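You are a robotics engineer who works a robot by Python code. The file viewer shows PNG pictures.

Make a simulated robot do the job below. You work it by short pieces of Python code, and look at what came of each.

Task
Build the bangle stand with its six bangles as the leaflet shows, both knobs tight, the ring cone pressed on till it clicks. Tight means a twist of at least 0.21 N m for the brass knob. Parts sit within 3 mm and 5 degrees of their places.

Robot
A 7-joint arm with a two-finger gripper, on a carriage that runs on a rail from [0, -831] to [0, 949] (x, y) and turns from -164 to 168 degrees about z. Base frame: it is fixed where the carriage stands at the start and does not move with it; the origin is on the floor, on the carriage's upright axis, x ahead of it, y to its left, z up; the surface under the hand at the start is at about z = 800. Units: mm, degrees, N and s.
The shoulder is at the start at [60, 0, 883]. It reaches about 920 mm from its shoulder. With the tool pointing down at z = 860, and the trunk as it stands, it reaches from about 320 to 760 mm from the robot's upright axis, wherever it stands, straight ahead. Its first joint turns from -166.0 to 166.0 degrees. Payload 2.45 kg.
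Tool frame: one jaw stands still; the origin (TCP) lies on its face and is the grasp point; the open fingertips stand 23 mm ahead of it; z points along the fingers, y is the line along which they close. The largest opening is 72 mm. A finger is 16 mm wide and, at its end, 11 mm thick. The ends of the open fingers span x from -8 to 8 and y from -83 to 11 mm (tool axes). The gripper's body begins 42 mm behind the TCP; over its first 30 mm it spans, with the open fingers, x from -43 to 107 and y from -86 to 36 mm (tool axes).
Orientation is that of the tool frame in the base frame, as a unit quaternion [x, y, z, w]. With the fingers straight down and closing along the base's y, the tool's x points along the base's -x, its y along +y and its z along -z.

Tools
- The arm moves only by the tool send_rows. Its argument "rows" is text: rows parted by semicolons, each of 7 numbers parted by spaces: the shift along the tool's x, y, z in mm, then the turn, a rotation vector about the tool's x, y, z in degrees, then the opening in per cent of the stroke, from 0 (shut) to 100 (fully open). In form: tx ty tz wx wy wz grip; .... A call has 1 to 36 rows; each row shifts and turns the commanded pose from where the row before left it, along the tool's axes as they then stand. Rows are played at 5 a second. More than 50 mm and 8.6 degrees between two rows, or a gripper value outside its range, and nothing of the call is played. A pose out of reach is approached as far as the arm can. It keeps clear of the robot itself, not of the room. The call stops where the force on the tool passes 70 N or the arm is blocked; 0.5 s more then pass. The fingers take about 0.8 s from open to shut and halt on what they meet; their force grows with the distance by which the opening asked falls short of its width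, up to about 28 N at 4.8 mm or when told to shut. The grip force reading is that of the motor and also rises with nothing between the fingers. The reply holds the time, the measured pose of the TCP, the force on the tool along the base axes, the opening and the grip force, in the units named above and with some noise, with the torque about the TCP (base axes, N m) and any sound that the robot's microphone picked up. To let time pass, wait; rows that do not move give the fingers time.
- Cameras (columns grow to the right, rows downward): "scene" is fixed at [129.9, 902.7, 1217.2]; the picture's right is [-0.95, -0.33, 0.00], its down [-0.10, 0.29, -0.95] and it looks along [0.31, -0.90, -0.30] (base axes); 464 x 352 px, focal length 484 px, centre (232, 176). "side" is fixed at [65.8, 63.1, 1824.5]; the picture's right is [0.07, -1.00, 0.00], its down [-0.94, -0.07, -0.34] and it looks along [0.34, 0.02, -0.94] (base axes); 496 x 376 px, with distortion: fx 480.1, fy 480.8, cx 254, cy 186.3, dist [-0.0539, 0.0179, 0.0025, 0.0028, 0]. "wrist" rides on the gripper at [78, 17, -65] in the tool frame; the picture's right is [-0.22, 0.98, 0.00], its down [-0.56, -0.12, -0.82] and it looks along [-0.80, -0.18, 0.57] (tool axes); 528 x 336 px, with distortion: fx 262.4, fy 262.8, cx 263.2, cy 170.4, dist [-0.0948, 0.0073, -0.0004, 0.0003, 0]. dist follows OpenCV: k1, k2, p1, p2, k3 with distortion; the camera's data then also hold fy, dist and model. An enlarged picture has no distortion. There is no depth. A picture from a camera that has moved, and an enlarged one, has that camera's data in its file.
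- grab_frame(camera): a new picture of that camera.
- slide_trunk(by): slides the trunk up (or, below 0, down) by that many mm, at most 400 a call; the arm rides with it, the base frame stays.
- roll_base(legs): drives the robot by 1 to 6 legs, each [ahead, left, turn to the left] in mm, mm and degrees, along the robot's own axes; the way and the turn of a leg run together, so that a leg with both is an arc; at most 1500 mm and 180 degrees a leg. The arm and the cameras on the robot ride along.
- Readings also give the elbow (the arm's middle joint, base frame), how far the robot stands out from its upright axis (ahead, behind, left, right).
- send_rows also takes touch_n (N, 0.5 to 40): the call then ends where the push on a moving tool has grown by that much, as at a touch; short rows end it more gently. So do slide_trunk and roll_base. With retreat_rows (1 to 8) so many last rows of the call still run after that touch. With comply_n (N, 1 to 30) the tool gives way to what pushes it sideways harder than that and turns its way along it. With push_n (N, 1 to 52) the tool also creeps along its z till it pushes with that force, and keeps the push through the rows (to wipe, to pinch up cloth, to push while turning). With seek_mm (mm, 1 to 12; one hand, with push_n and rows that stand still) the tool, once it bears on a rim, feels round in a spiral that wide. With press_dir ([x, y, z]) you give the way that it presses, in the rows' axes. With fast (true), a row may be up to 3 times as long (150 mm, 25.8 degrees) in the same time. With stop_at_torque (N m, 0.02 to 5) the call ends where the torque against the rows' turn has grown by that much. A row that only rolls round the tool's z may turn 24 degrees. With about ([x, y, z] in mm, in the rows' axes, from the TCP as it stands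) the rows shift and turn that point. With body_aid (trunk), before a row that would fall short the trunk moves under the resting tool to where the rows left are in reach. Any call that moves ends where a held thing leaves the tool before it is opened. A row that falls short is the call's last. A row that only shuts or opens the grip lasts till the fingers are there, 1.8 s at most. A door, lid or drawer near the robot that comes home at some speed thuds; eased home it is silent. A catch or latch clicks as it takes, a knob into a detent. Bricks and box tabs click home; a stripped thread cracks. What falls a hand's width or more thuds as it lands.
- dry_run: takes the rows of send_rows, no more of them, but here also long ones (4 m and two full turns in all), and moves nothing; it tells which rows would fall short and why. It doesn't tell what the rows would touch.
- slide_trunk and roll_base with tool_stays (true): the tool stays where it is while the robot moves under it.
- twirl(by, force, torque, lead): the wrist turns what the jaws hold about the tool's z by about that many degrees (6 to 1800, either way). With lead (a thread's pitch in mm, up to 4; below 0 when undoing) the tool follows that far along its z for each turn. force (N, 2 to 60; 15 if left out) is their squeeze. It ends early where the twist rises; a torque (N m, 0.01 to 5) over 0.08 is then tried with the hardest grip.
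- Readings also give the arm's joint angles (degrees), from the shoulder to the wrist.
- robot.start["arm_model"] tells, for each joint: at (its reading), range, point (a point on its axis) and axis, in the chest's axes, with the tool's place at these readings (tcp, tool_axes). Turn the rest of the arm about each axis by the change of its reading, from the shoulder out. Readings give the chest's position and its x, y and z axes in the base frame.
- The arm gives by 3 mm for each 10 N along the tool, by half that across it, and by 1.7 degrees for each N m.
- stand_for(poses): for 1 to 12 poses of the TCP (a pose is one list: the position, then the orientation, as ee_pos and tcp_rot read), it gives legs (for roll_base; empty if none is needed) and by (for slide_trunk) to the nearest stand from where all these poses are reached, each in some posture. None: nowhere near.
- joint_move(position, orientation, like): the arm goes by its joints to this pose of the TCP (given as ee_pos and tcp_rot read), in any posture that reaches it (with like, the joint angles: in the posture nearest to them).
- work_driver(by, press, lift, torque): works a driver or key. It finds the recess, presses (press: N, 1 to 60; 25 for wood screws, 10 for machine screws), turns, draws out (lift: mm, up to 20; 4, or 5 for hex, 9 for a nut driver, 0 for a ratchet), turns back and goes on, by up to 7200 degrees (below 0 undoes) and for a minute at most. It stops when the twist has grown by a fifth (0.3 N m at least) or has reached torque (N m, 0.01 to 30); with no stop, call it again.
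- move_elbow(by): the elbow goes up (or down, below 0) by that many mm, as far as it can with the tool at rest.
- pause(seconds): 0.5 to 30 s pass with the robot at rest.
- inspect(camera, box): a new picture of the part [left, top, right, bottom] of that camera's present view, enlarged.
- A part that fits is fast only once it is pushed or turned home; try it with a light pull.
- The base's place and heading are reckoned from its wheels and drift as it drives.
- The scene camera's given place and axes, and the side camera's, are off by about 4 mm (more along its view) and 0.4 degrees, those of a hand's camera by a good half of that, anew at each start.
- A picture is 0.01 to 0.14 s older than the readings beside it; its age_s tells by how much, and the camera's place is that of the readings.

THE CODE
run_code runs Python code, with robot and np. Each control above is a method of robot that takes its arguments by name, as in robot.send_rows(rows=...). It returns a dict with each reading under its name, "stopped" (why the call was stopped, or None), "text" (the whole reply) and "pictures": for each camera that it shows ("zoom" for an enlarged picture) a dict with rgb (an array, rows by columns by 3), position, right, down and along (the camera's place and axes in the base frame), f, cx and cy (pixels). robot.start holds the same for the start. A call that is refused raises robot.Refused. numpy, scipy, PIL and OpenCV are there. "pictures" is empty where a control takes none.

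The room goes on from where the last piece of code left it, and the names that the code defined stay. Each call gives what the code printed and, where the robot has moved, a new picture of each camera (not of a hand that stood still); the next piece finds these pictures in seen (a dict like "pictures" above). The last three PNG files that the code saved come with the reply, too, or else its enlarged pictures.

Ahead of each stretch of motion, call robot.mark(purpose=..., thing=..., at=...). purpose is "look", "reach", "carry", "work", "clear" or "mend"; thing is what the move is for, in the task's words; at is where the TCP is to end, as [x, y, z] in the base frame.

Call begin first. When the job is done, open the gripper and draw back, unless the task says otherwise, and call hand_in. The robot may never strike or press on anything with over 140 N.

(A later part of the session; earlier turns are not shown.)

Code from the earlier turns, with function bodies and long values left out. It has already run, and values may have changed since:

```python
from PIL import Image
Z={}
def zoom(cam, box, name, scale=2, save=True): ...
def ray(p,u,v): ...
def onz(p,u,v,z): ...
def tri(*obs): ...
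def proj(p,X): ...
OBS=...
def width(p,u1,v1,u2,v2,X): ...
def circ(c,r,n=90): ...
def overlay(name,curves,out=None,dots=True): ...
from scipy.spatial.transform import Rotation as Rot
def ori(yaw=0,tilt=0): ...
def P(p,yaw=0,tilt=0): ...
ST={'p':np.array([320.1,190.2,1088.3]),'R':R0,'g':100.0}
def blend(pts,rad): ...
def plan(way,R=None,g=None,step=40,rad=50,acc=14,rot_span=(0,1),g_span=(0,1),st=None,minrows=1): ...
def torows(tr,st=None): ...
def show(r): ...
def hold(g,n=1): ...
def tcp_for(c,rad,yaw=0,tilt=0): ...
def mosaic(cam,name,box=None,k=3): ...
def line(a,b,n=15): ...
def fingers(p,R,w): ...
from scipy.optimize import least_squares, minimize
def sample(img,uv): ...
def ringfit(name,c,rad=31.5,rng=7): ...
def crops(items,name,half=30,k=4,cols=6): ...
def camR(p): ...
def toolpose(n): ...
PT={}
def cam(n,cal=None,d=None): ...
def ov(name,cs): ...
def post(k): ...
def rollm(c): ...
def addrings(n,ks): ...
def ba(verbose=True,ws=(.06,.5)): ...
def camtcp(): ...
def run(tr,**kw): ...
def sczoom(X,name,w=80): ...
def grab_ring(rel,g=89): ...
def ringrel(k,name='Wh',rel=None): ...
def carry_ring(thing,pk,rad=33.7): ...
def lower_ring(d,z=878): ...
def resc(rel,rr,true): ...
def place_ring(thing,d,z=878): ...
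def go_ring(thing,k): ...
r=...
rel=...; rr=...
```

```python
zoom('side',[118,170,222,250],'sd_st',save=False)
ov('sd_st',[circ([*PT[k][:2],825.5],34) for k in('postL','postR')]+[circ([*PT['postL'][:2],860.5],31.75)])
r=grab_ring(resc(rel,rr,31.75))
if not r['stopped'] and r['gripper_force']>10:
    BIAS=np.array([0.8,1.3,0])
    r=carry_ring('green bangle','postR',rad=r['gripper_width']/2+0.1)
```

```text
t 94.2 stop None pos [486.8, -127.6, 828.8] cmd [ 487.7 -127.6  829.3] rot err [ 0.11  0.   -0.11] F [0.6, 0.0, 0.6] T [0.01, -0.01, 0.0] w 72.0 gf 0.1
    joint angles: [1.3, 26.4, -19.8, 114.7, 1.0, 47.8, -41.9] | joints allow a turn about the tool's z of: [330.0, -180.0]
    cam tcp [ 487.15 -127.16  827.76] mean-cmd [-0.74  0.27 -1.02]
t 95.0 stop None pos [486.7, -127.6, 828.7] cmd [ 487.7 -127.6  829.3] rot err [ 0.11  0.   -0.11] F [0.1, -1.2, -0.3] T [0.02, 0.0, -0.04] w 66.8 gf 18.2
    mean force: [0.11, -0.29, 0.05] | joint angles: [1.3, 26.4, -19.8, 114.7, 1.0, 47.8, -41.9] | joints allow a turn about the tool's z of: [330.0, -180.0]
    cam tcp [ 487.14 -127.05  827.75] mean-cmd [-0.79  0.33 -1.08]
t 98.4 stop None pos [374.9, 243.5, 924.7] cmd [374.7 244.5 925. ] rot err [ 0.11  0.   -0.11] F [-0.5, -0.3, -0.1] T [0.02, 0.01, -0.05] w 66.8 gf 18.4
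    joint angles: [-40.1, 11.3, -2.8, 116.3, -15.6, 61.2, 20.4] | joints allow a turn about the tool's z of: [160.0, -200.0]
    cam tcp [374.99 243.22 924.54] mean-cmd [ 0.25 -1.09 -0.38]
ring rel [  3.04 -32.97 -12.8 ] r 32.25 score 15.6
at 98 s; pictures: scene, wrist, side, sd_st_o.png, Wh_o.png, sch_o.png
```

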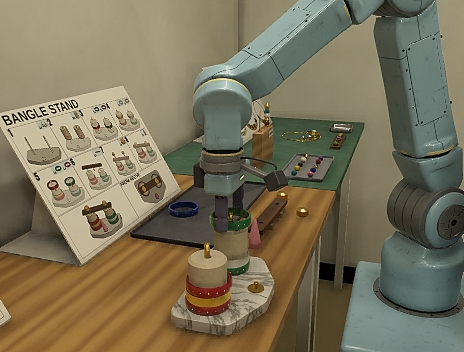

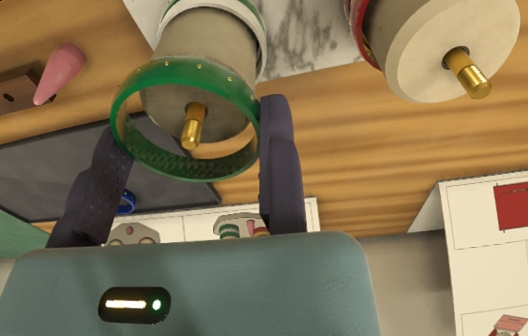

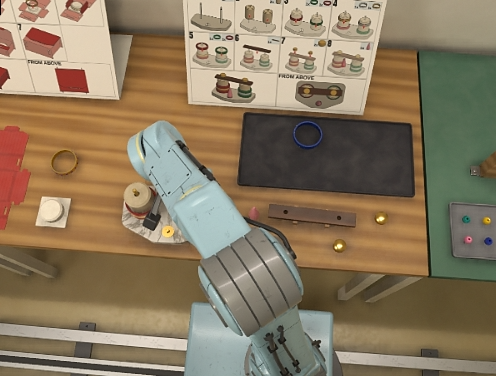

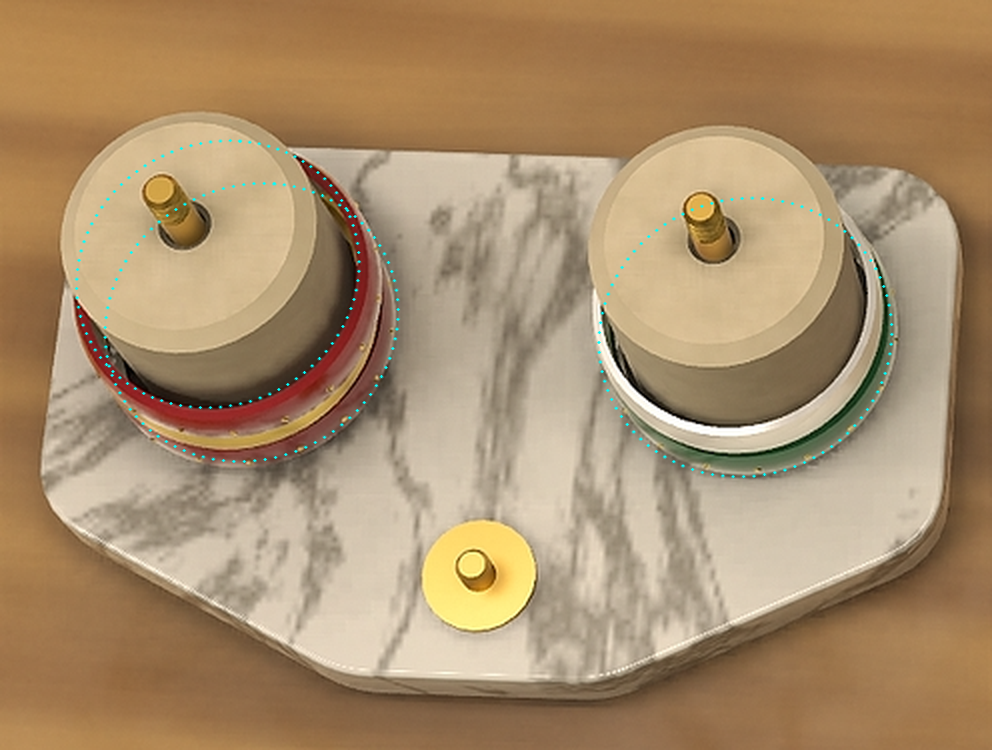

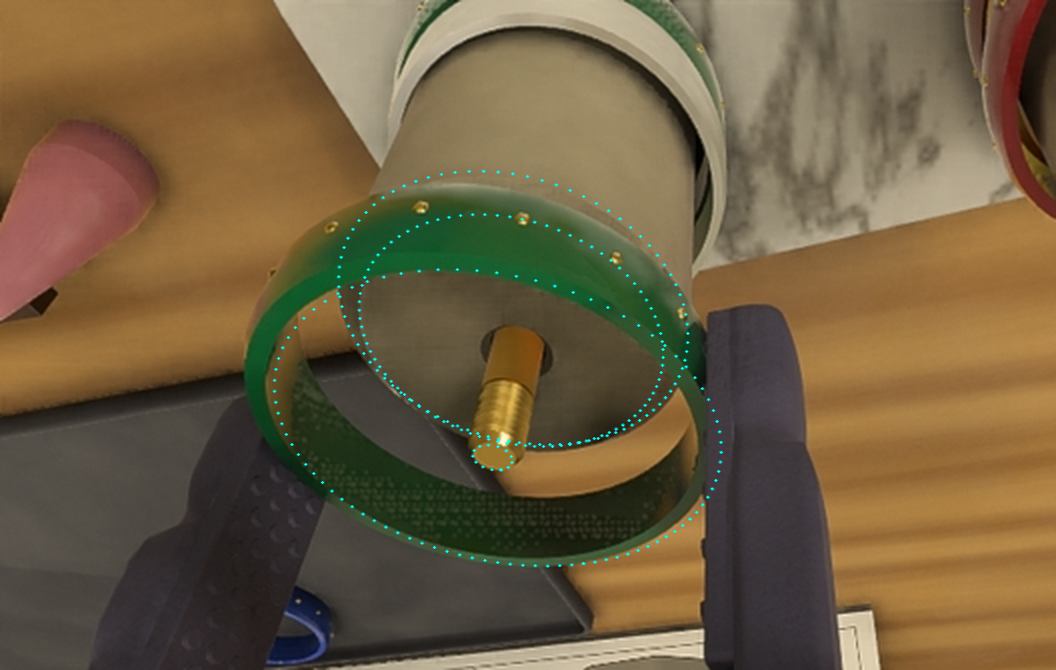

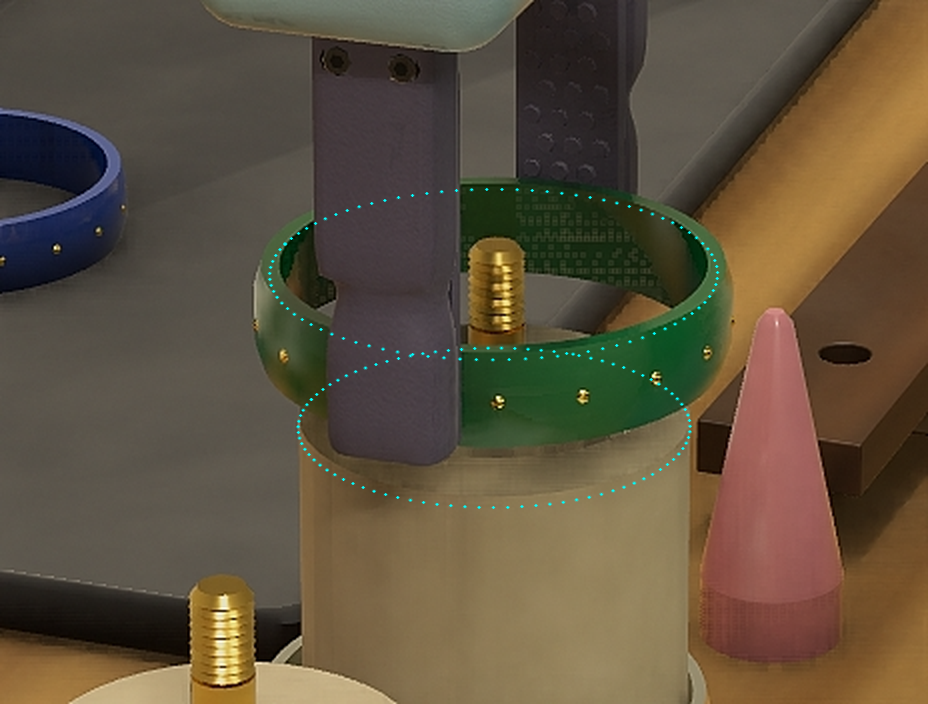

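```python
ok=place_ring('green bangle',[0.0,0.5],z=878)
hb=PT['holeL']-PT['holeR']; yb=np.degrees(np.arctan2(hb[1],hb[0])); cb=(PT['holeL']+PT['holeR'])/2
def barm(c,yaw):
    Rz=Rot.from_euler('z',yaw,degrees=True); cs=[]
    for z in (0,-10):
        for a,b,n in (([-95,-15],[95,-15],50),([-95,15],[95,15],50),([95,-15],[95,15],10),([-95,-15],[-95,15],10)): cs.append(line([*a,z],[*b,z],n))
    cs+=[circ([57.9,0,0],5,20),circ([-57.9,0,0],5,20)]
    return [c+Rz.apply(x) for x in cs]
if ok:
    p=ST['p'].copy(); t=tcp_for(cb,15.4,yb); t[2]=832; h=tcp_for(cb,19,yb); h[2]=854
    robot.mark(purpose='reach',thing='top bar',at=t.tolist())
    tr=plan([[p[0],p[1],975],h+[0,60,115],h+[0,0,55],h],rad=[35,60,30],R=ori(yb),g=60,rot_span=(0.17,0.9),g_span=(0.3,0.8))
    d=robot.dry_run(rows=torows(tr))['text']; print(len(tr),d)
    if d.startswith('every'):
        r=run(tr)
        mosaic('wrist','W8',[0,0,528,290],3); tp,Rt=toolpose('W8')
        ov('W8',barm(cb,yb)+fingers(tp,Rot.from_matrix(Rt),r['gripper_width']))
        sczoom(cb+[0,0,10],'sch'); ov('sch',barm(cb,yb)+fingers(ST['p'],ST['R'],r['gripper_width']))
zoom('scene',[160,205,290,335],'a')
```

```text
t 100.7 stop None pos [372.6, 244.6, 877.5] cmd [374.7 245.  878. ] rot err [ 0.11  0.   -0.11] F [0.5, 0.5, 0.1] T [-0.02, 0.02, -0.03] w 66.8 gf 18.5
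    joint angles: [-40.0, 15.2, -2.4, 120.5, -12.4, 51.5, 23.3] | joints allow a turn about the tool's z of: [280.0, -240.0]
    cam tcp [373.42 243.14 877.55] mean-cmd [-1.68 -1.08 -0.47]
t 101.6 stop None pos [373.7, 246.2, 879.0] cmd [374.7 246.5 878. ] rot err [ 0.11  0.   -0.11] F [0.3, 0.7, 0.0] T [-0.01, -0.04, 0.04] w 72.1 gf 0.1
    joint angles: [-40.2, 15.4, -2.4, 120.3, -12.5, 51.7, 23.5] | joints allow a turn about the tool's z of: [280.0, -240.0]
    cam tcp [373.36 247.73 878.  ] mean-cmd [-1.16  0.51  0.5 ]
17 every row is in reach
t 105.5 stop None pos [353.4, -41.3, 853.3] cmd [355.2 -41.9 854. ] rot err [-0.24  0.09 -0.02] F [0.0, 0.3, -0.3] T [0.0, 0.02, 0.01] w 43.8 gf 0.0
    joint angles: [-19.3, 7.3, -29.3, 139.5, -4.4, 39.8, -112.7] | joints allow a turn about the tool's z of: [360.0, -60.0]
    cam tcp [354.12 -42.78 852.4 ] mean-cmd [-1.47 -0.13 -1.15]
at 105 s; pictures: scene, wrist, side, W8_o.png, sch_o.png, a.png
```

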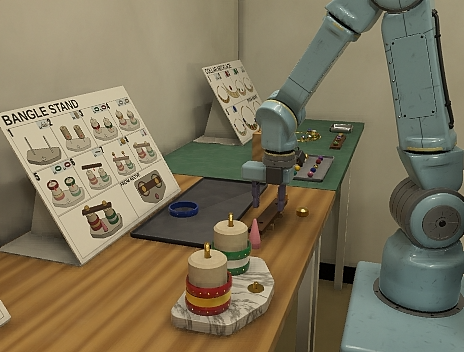

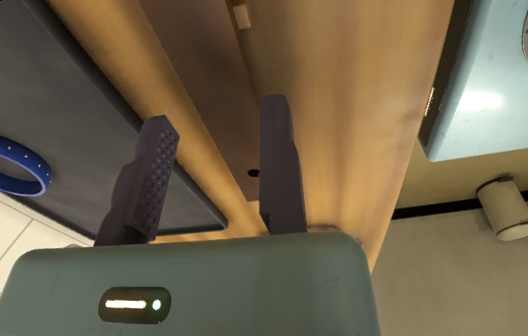

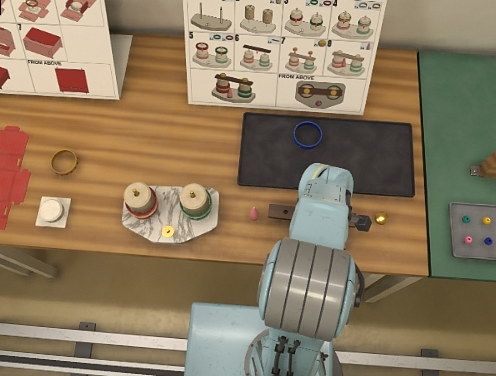

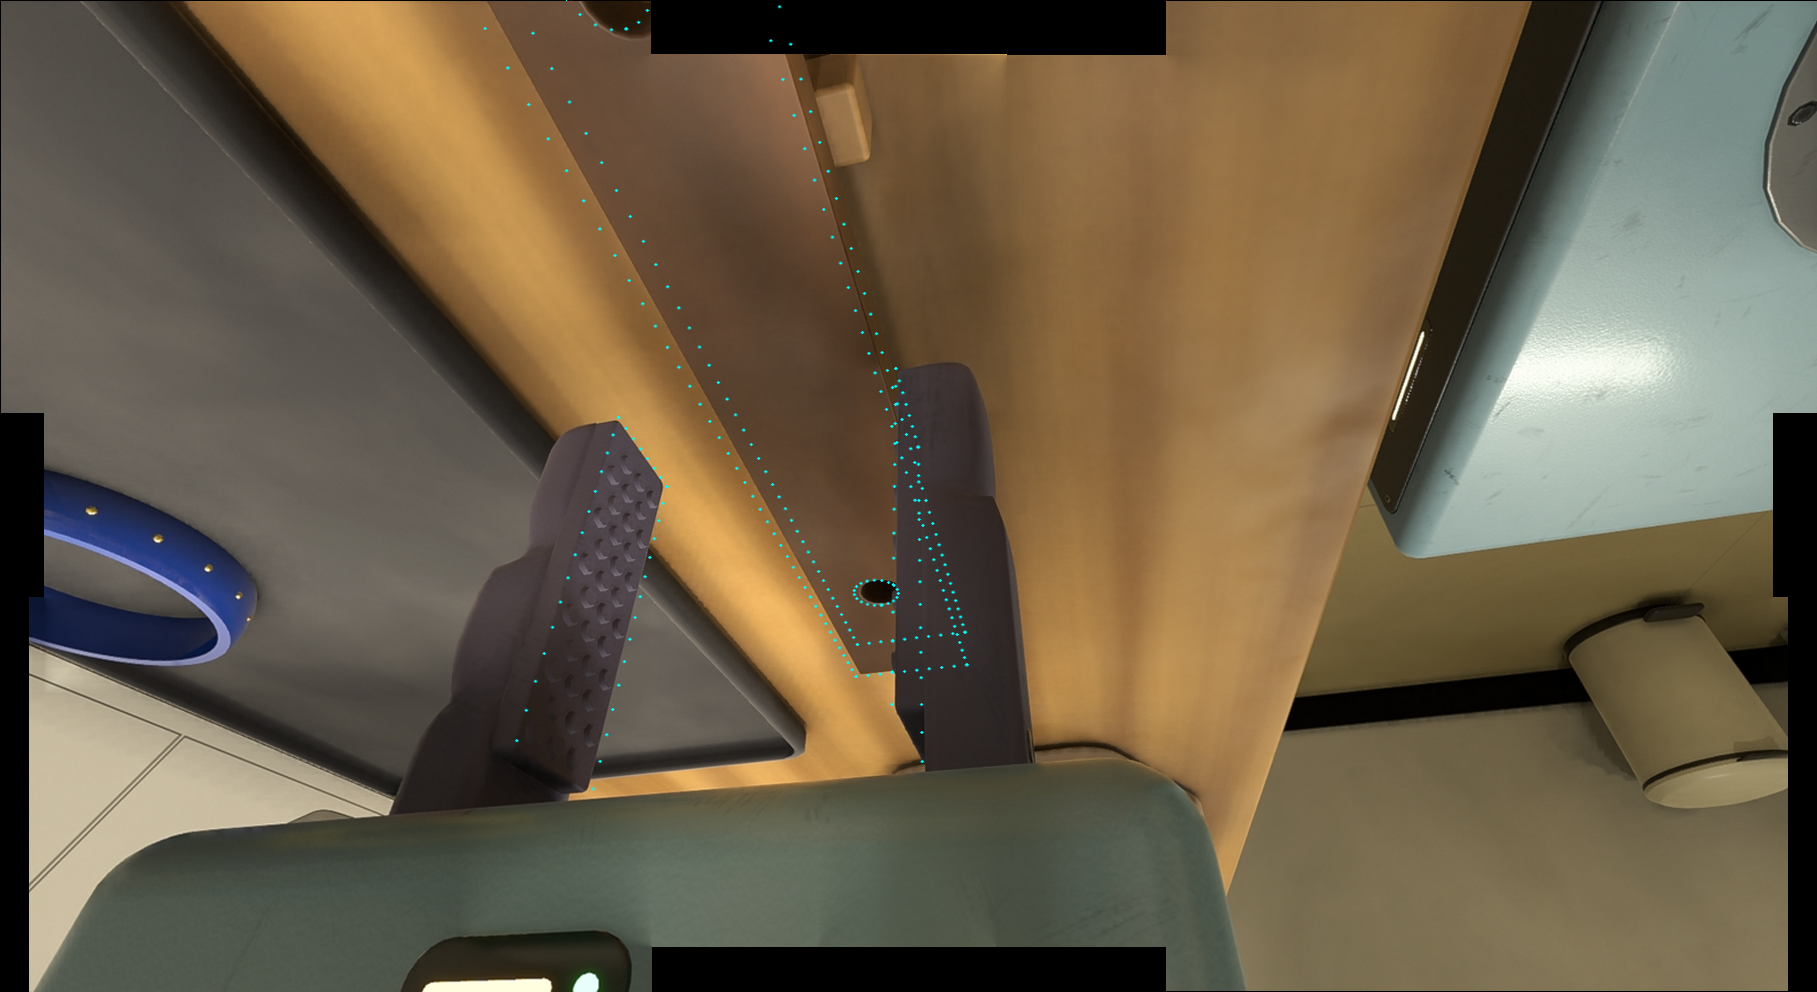

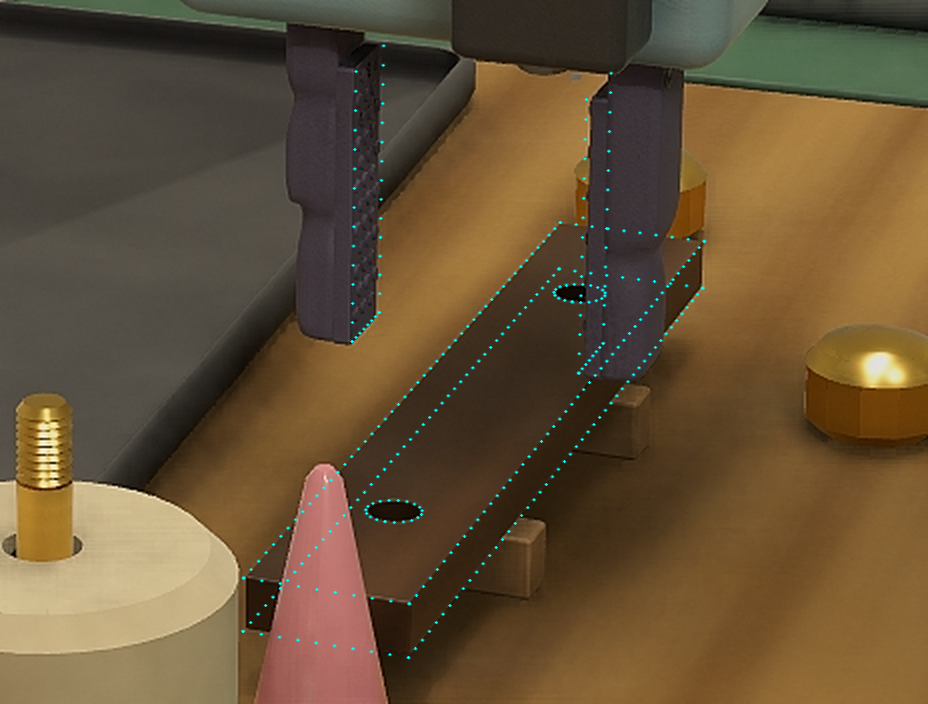

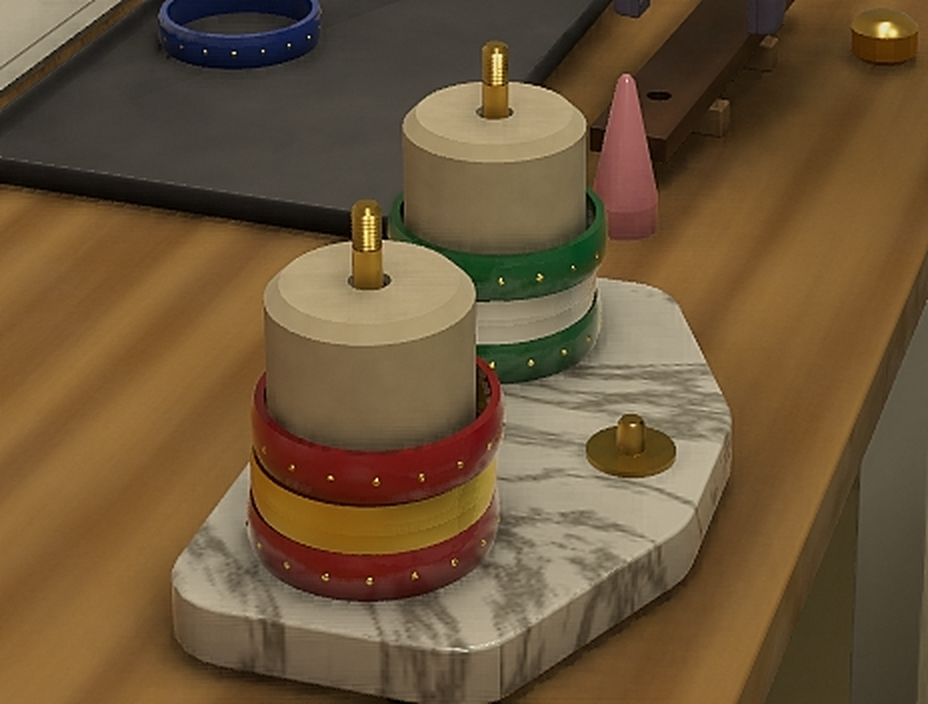

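```python
t=t+[0.6,0,0]; R=ST['R']
r=run([(ST['p']+[1,0,-9],R,60),(t+[-1.5,0,3],R,60),(t,R,60),(t,R,0)])
mosaic('wrist','W9',[0,0,528,290],3)
hp=PT['postL']-PT['postR']; yp=np.degrees(np.arctan2(hp[1],hp[0])); cp=(PT['postL']+PT['postR'])/2
if r['gripper_force']>20 and 27<r['gripper_width']<31:
    p=ST['p'].copy(); t=tcp_for(cp,14.8,yp); t[2]=916+21.5+6
    robot.mark(purpose='carry',thing='top bar',at=[t[0],t[1],914.0])
    tr=plan([[p[0],p[1],968],[t[0],t[1],968],t],rad=[60,24],R=ori(yp),rot_span=(0.2,0.9))
    print([(q[0].round()) for q in tr])
    r=run(tr)
    mosaic('wrist','W10',[0,0,528,290],3); tp,Rt=toolpose('W10')
    cc=tp+Rt@[0,-14.8,11.5]
    ov('W10',barm(cc,yp)+[circ([*PT[k][:2],888.5],28) for k in('postL','postR')]+[circ(PT['disc'],13,40),circ(PT['peg'],3,12)])
    cc=ST['p']+ST['R'].apply([0,-14.8,11.5])
    sczoom(cp,'sch'); ov('sch',barm(cc,yp)+post('postL')+post('postR'))
    zoom('side',[110,160,214,240],'sd_st',save=False); ov('sd_st',barm(cc,yp))
```

```text
t 107.0 stop None pos [358.5, -41.2, 831.3] cmd [359.4 -42.1 832. ] rot err [-0.24  0.09 -0.02] F [0.9, 0.0, -0.5] T [0.0, -0.01, -0.02] w 28.6 gf 28.3
    joint angles: [-17.3, 11.1, -27.8, 140.5, 1.0, 34.8, -115.3] | joints allow a turn about the tool's z of: [360.0, -70.0]
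    cam tcp [357.19 -41.97 830.17] mean-cmd [-1.58  0.47 -1.27]
[array([359., -42., 841.]), array([359., -42., 864.]), array([359., -42., 899.]), array([359., -37., 937.]), array([359., -12., 963.]), array([359.,  25., 968.]), array([358.,  63., 968.]), array([358., 101., 968.]), array([358., 139., 968.]), array([357., 177., 968.]), array([357., 214., 968.]), array([357., 250., 967.]), array([357., 266., 953.]), array([357., 267., 944.])]
t 110.3 stop None pos [355.7, 267.2, 943.9] cmd [356.5 266.5 943.5] rot err [-0.32 -0.01 -0.29] F [-0.1, -0.2, 0.1] T [0.02, 0.01, 0.01] w 28.6 gf 28.0
    joint angles: [-42.5, 10.1, -0.5, 114.3, -17.9, 65.4, -68.0] | joints allow a turn about the tool's z of: [250.0, -110.0]
    cam tcp [355.38 266.03 942.43] mean-cmd [-0.99  0.11 -0.33]
at 110 s; pictures: scene, wrist, side, W10_o.png, sch_o.png, sd_st_o.png
```

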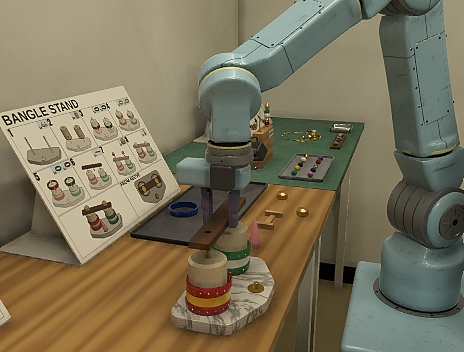

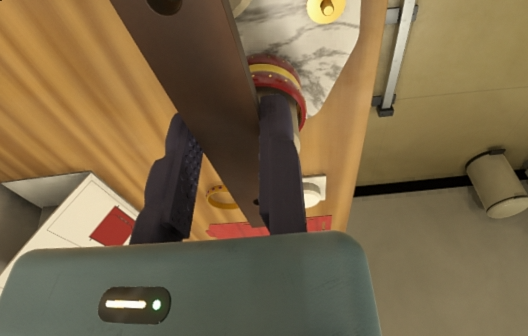

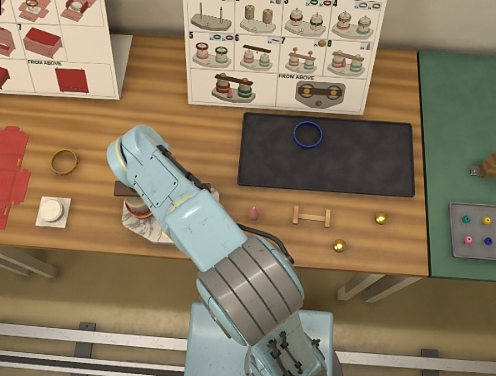

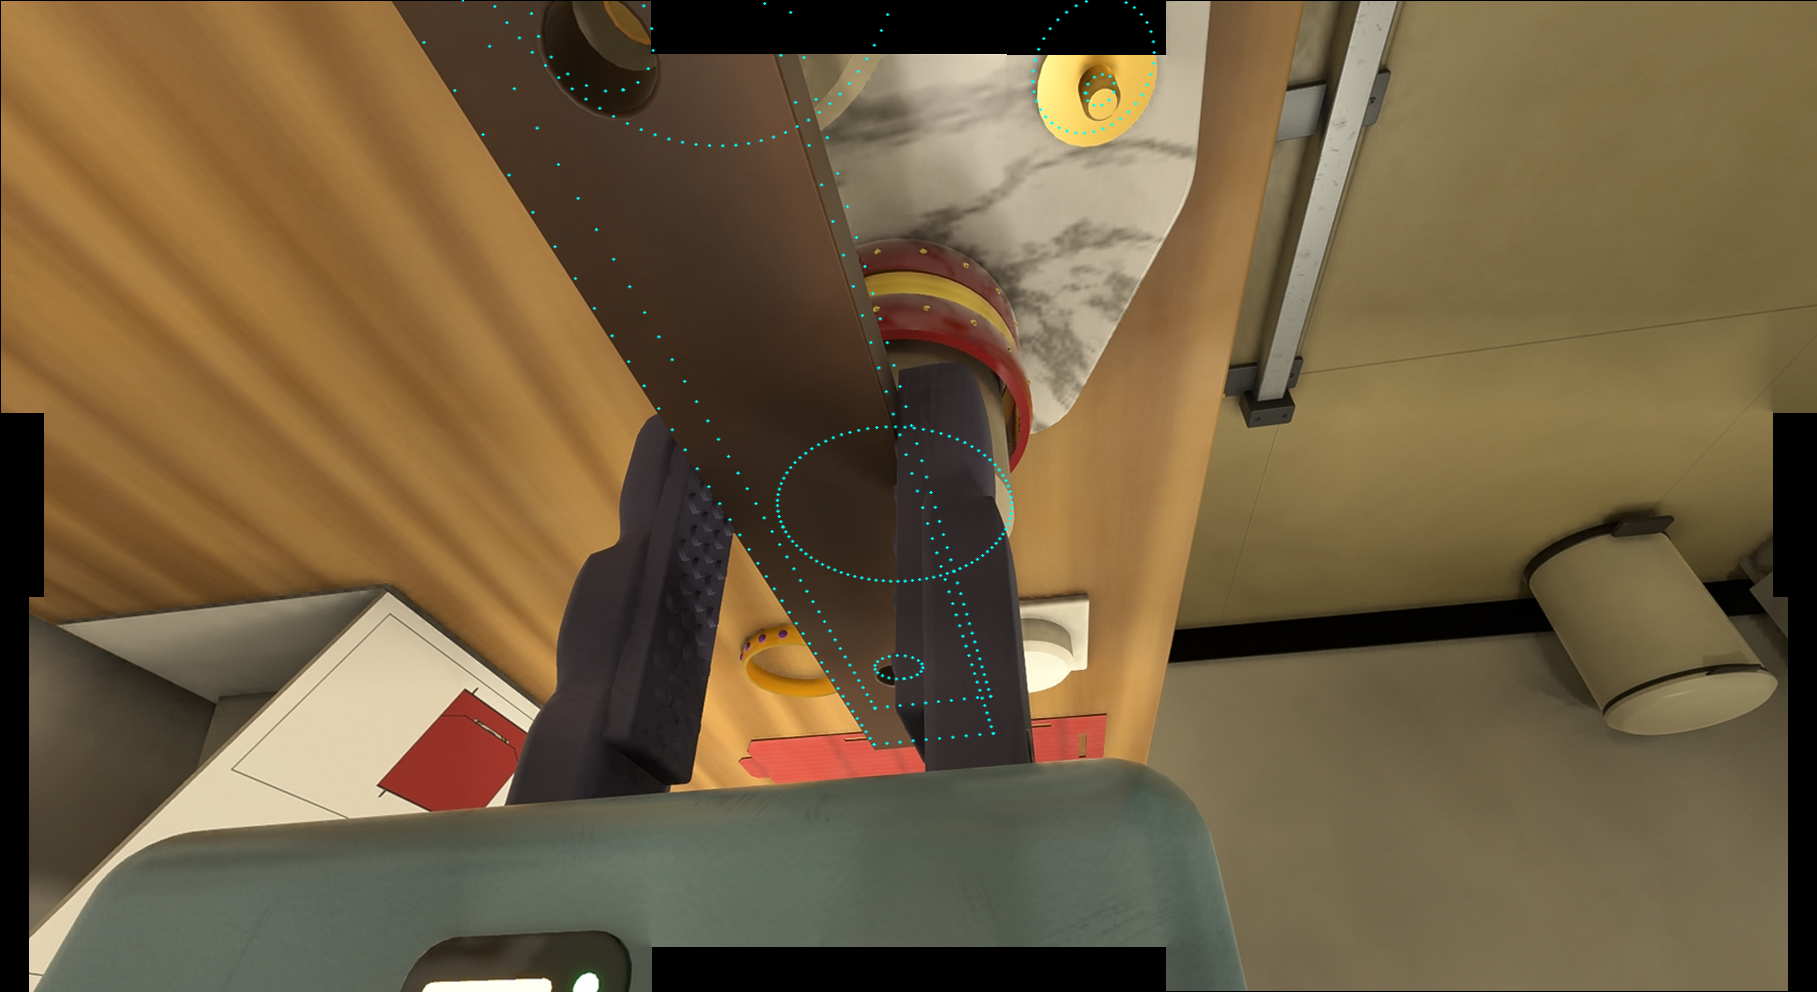

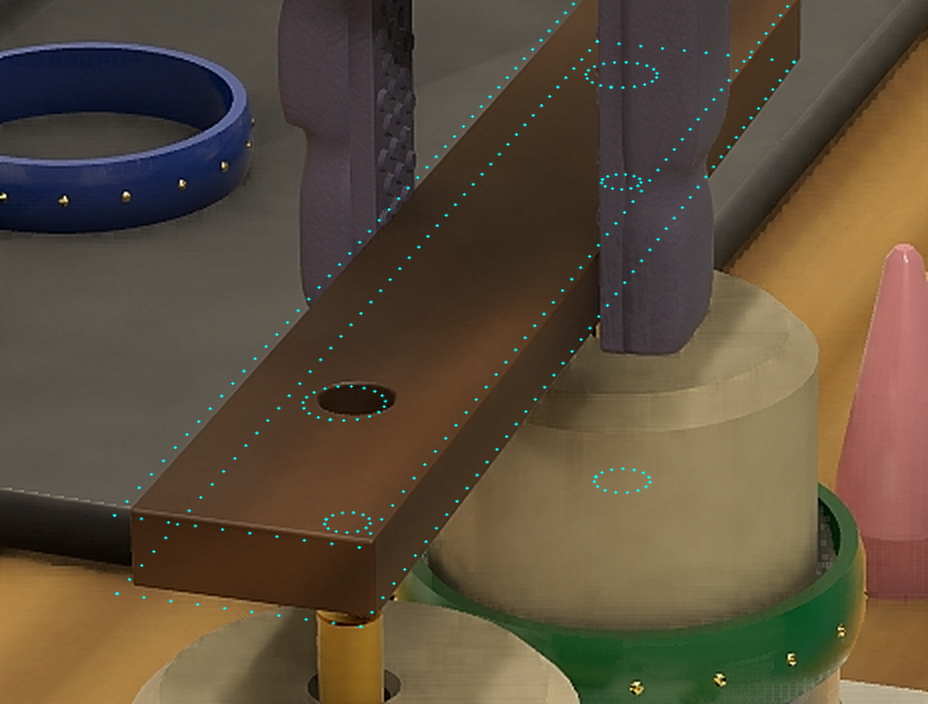

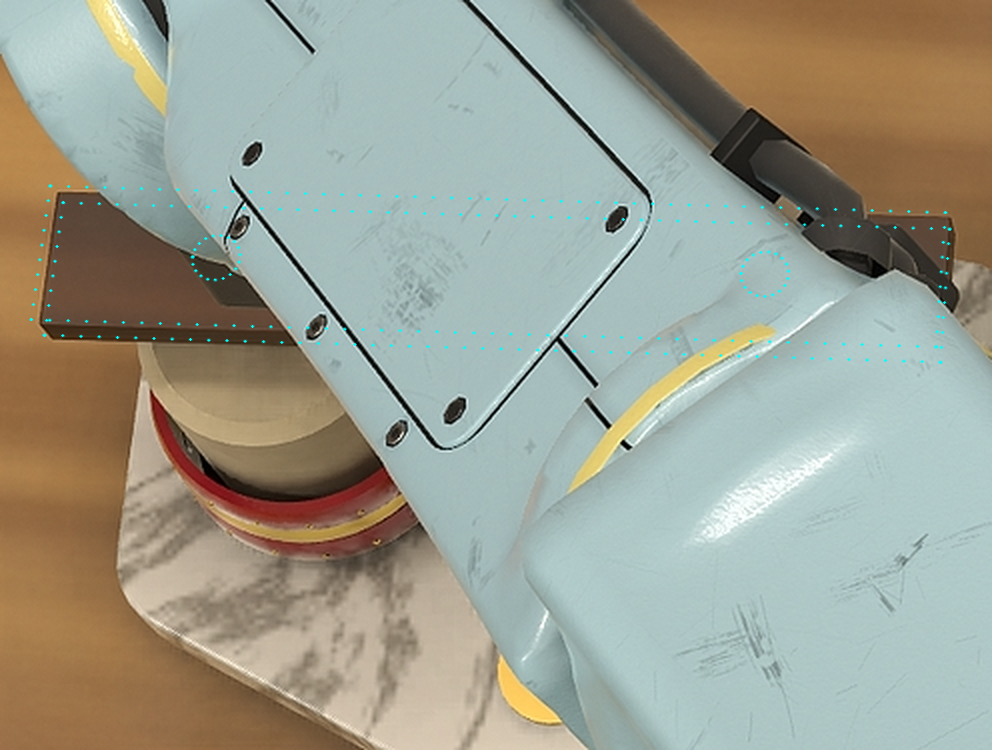

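```python
Z['sch_bar']=Z['sch']; Z['sd_bar']=Z['sd_st']
Rb=Rot.from_euler('z',yb,degrees=True)
for k in ('bar_c1','bar_c2','bar_c3','bar_c4'):
    x,e=tri(*[(cam(n),u,v) for n,u,v in OBS[k]]); print(k,Rb.inv().apply(x-cb),e)
ob=[('sch_bar',[57.9,0,0],356.5,398.5),('sch_bar',[1,-1,0],131,510),('sch_bar',[1,1,0],374,541),('sch_bar',[1,-1,-10],133,584),('sch_bar',[-1,1,-10],801,56),
('sd_bar',[1,-1,0],57,193),('sd_bar',[1,1,0],40,323),('sd_bar',[-1,-1,0],955,217)]
def f(x):
    Rr=Rot.from_euler('z',x[3],degrees=True)*Rot.from_euler('y',x[4],degrees=True); o=[]
    for n,q,u,v in ob:
        q=np.array(q,float)
        if abs(q[0])==1: q=q*[x[5],x[6],1]
        o+=list(proj(cam(n),x[:3]+Rr.apply(q))-[u,v])
    return o+[x[4]*3]
s=least_squares(f,[*cc,yp,0,95,15]); print(s.x,s.fun,'\ncorr',cp-s.x[:3],yp-s.x[3])
zoom('wrist',[120,0,220,64],'wz',save=False)
tp,Rt=toolpose('W10'); c=cam('W10')
d=PT['disc']-onz(c,1096,79,820.2); print('disc',d,'peg',PT['peg']-onz(c,1102.5,103.5,830.3))
zb=s.x[2]
for n,(u,v) in {'postR':(600,55),'postL':(899.5,674)}.items(): print(n,PT[n]-(onz(c,u,v,zb)+d))
ov('wz',[circ(PT['postR']-d,2.8,20),circ(PT['postR']-d+[0,0,-23.5],5.6,30),circ([*(PT['postR']-d)[:2],zb],5,40)])
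```

```text
bar_c1 [95.44 14.97 -0.32] [0.6, 1.5, 1.0]
bar_c2 [ 94.71 -14.68  -0.62] [0.2, 0.3, 0.3]
bar_c3 [-94.29  14.63  -0.32] [0.6, 0.7, 0.3]
bar_c4 [-94.64 -14.81  -0.62] [0.3, 0.4, 0.3]
[370.5  265.2  932.17  92.7    0.01  95.05  14.84] [ 1.2  -1.69 -0.08 -1.1  -1.13 -0.71  0.45  3.18  0.16  0.51  1.02 -1.29
 -0.4   1.01 -0.72 -0.67  0.02] 
corr [  0.82   1.96 -16.14] -0.13871608818743653
disc [ 0.75 -1.94  0.02] peg [ 0.59 -2.7  -0.  ]
postR [  0.47   1.21 -16.16]
postL [  0.51   1.78 -16.18]
at 110 s; pictures: wz_o.png
```

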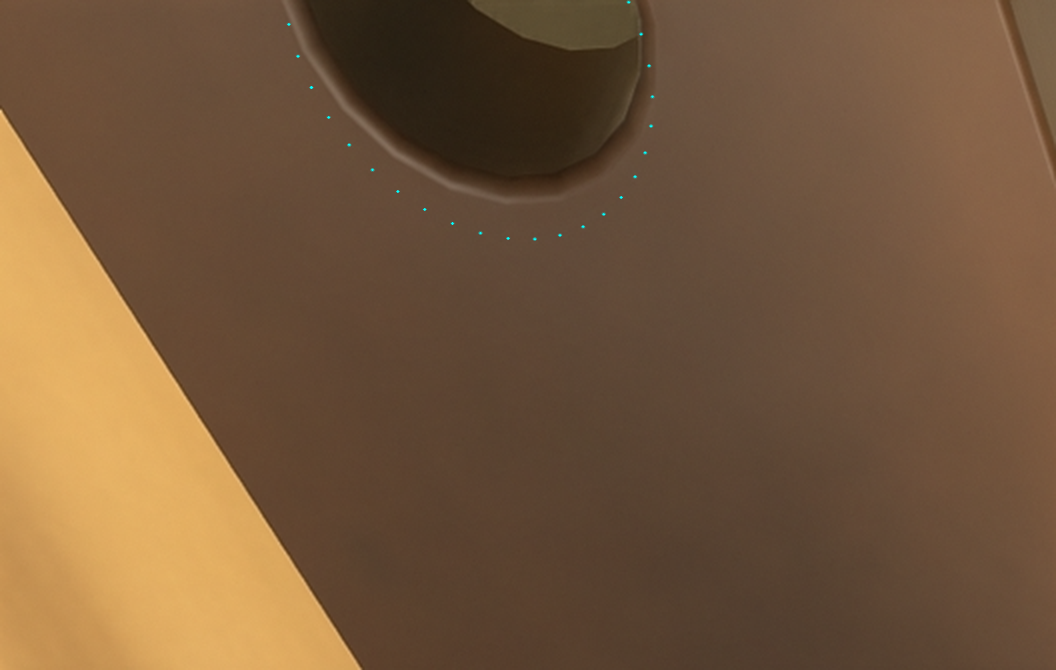

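```python
p=ST['p']+[0.6,1.8,0]; R=ST['R']
r=run([(p+[0,0,-2.5],R,0)]+[(np.array([p[0],p[1],z]),R,0) for z in (938,935,918,915,913,911)],touch_n=6)
sczoom(cp+[0,0,-15],'sch'); ov('sch',[])
```

```text
t 112.2 stop stopped in row 5: the force on the tool changed by as much as was asked; the commanded pose now lies on the row's line, as far along as the tool got pos [355.8, 267.7, 924.0] cmd [357.1 268.3 911. ] rot err [-0.32 -0.01 -0.29] F [0.5, -0.2, 1.1] T [0.07, 0.01, 0.0] w 28.6 gf 27.5
    joint angles: [-45.7, 11.6, -4.0, 115.9, -15.8, 61.6, -67.6] | joints allow a turn about the tool's z of: [360.0, -110.0] | stopped in row 5: the force on the tool changed by as much as was asked; the commanded pose now lies on the row's line, as far along as the tool got
    cam tcp [356.17 267.9  923.65] mean-cmd [-1.15 -0.5  12.83]
at 112 s; pictures: scene, wrist, side, sch_o.png
```

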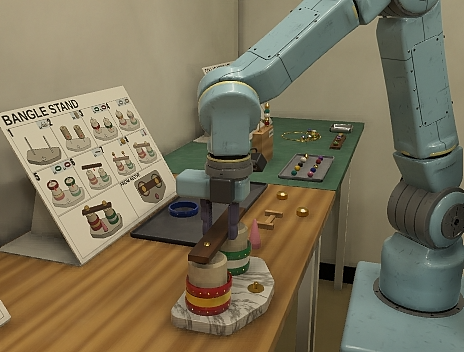

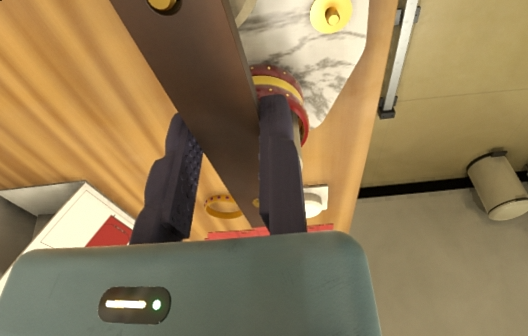

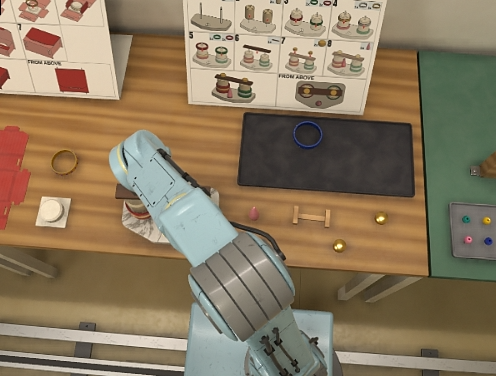

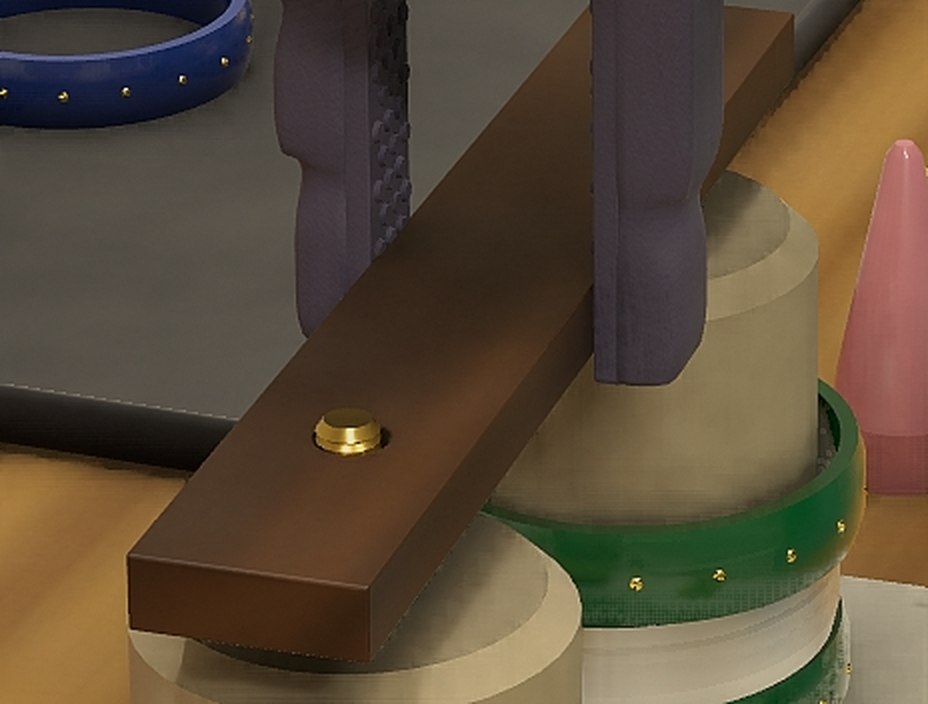

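```python
mosaic('wrist','W11',[0,0,528,290],3)
Image.fromarray(Z['W11']['rgb'][0:160,500:700]).resize((1000,800),Image.BICUBIC).point(lambda v:int(255*(v/255)**0.6)).save('a.png')
Image.fromarray(seen['wrist']['rgb'][0:40,135:195]).resize((900,600),Image.BICUBIC).point(lambda v:int(255*(v/255)**0.6)).save('b.png')
zoom('side',[110,160,214,240],'sd_st',save=False); ov('sd_st',barm(np.array([*cp[:2],912.5]),yp))
print(ST['p'])
```

```text
[357.14 268.3  923.83]
at 112 s; pictures: a.png, b.png, sd_st_o.png
```

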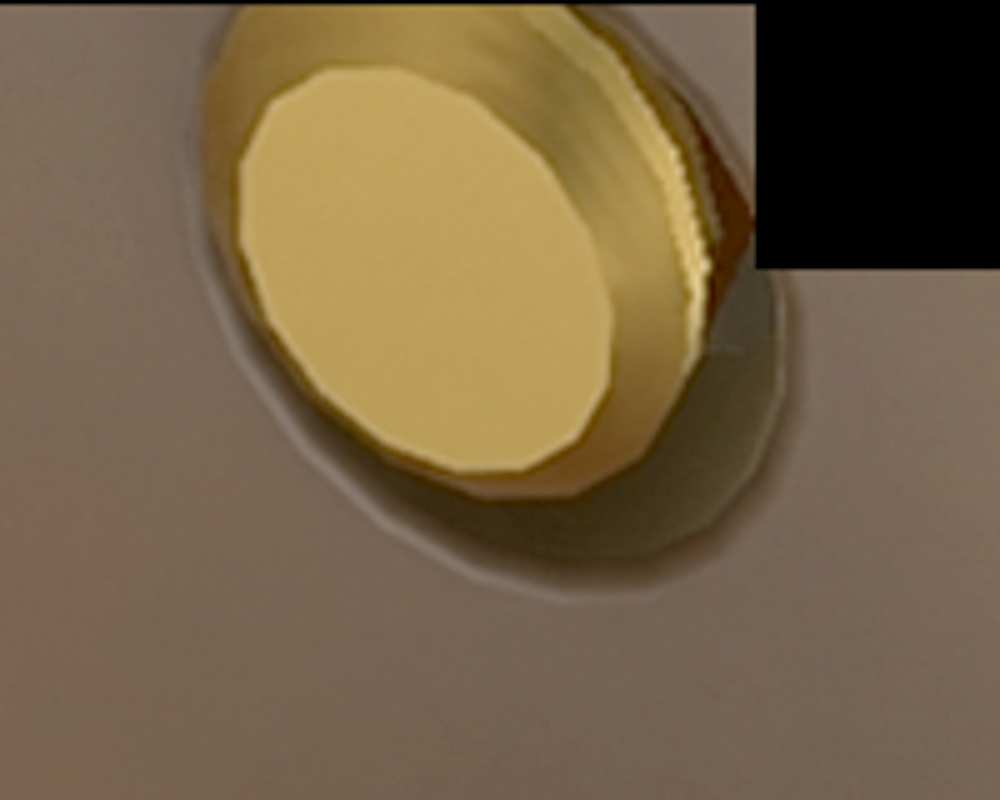

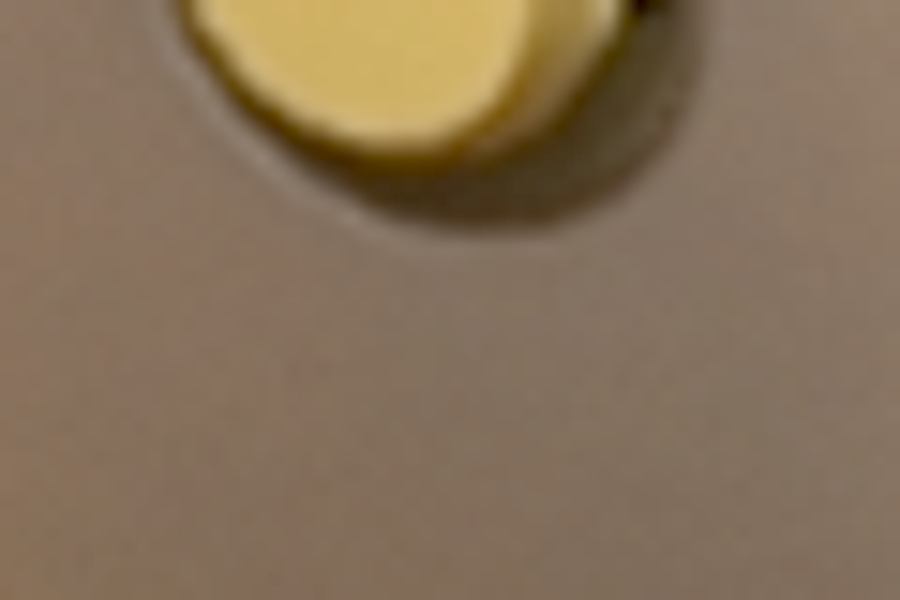

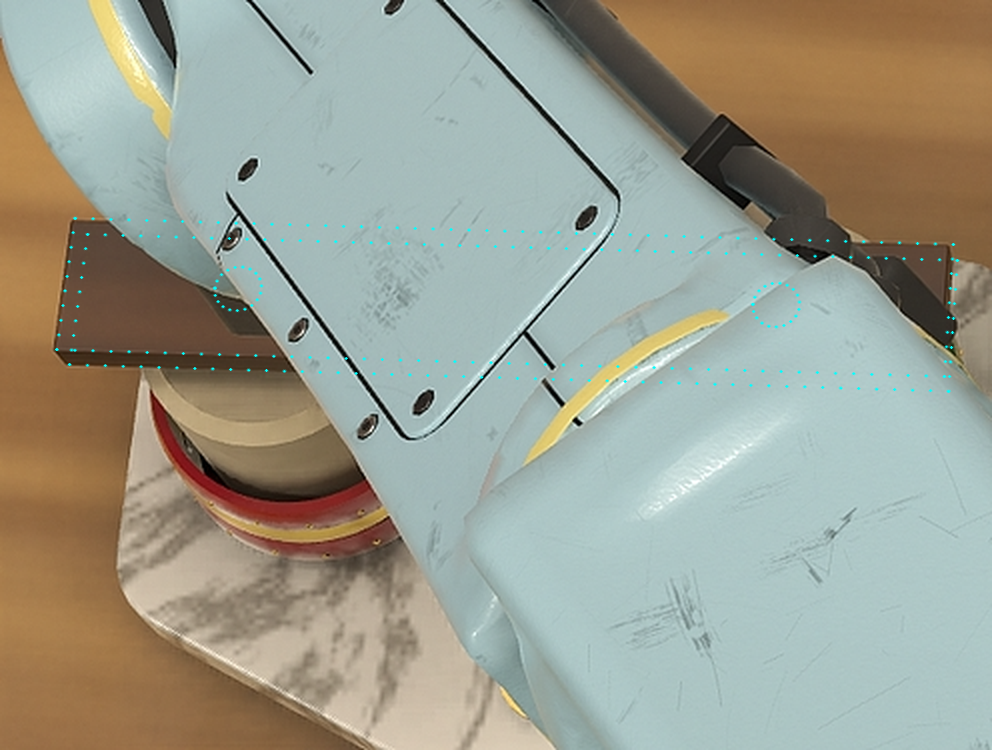

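```python
c=cam('W11'); tp,Rt=toolpose('W11'); zb=tp[2]-11.3
print(onz(c,585,54,zb+3.6)-onz(c,598,54,zb))
p=ST['p']+[0.5,-0.8,0]
r=run([(p,R,0),(p+[0,0,-2],R,0)]+[(np.array([p[0],p[1],z]),R,0) for z in (919,916,914,912,911)],touch_n=8)
sczoom(cp+[0,0,-15],'sch'); ov('sch',[])
```

```text
[-0.42 -1.23  3.6 ]
t 113.8 stop None pos [356.5, 267.8, 915.6] cmd [357.6 267.5 911. ] rot err [-0.32 -0.01 -0.29] F [-0.1, -1.2, 5.9] T [-0.06, 0.02, 0.0] w 28.6 gf 28.1
    joint angles: [-45.5, 12.5, -3.9, 116.8, -15.1, 59.5, -67.0] | joints allow a turn about the tool's z of: [360.0, -110.0]
    cam tcp [356.24 267.97 914.39] mean-cmd [-1.26  0.38  3.99]
at 114 s; pictures: scene, wrist, side, sch_o.png
```

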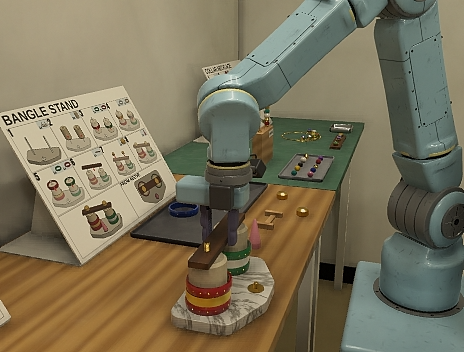

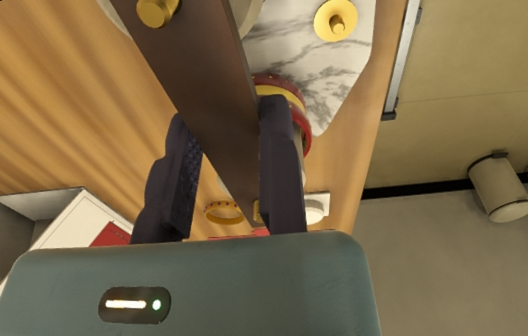

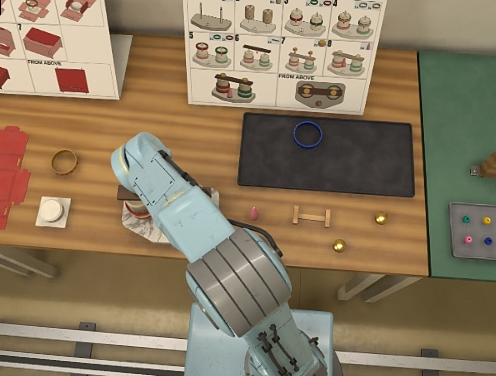

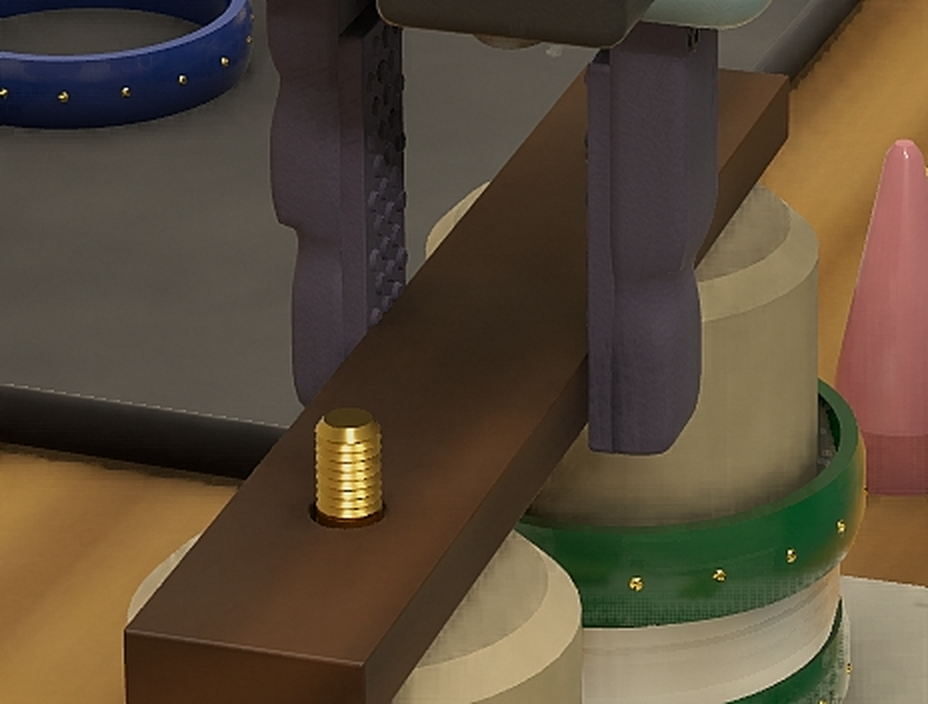

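```python
K1=tri(*[(cam(n),u,v) for n,u,v in [('sc_small',663,268),('sd_small',585,501),('w0_small',193,88)]]); K2=tri(*[(cam(n),u,v) for n,u,v in [('sc_small',484,122),('sd_small',846,331),('w0_small',174,318)]]); print(K1,K2)
K1=K1[0];K2=K2[0]
def knobm(c,z0=800): return [circ([c[0],c[1],z0+z],14,50) for z in (1,11)]+[np.array([[c[0],c[1],z0+17]])]
zoom('scene',[245,185,322,243],'sk',save=False); ov('sk',knobm(K1)+knobm(K2))
zoom('side',[318,200,401,263],'dk',save=False); ov('dk',knobm(K1)+knobm(K2))
p=ST['p'].copy()
for K in (K1,K2):
  for yaw in (0,45,90):
    t=tcp_for(K,14.5,yaw); t[2]=825.5
    tr=plan([[p[0],p[1],975],t+[0,50,140],t+[0,0,75],t],rad=[30,60,30],R=ori(yaw),g=58,rot_span=(0.17,0.85))
    print(K,yaw,robot.dry_run(rows=torows(tr))['text'])
```

```text
(array([ 313.4, -104.3,  810.6]), [0.3, 0.4, 0.6]) (array([ 381.7, -195.1,  810.9]), [0.8, 0.4, 1.1])
[ 313.4 -104.3  810.6] 0 every row is in reach
[ 313.4 -104.3  810.6] 45 would fall short: row 16 (row 16: joint 4 at its end (1 is at the shoulder); short by 8.0 mm and 0.0 degrees; the last pose is in reach with the trunk moved by -50.0 mm; with body_aid the robot looks for a place from which the rows are in reach)
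[ 313.4 -104.3  810.6] 90 would fall short: row 16 (row 16: joint 4 at its end (1 is at the shoulder); short by 9.0 mm and 0.0 degrees; the last pose is in reach with the trunk moved by -50.0 mm; with body_aid the robot looks for a place from which the rows are in reach)
[ 381.7 -195.1  810.9] 0 every row is in reach
[ 381.7 -195.1  810.9] 45 every row is in reach
[ 381.7 -195.1  810.9] 90 every row is in reach
at 114 s; pictures: scene, wrist, side, sk_o.png, dk_o.png
```

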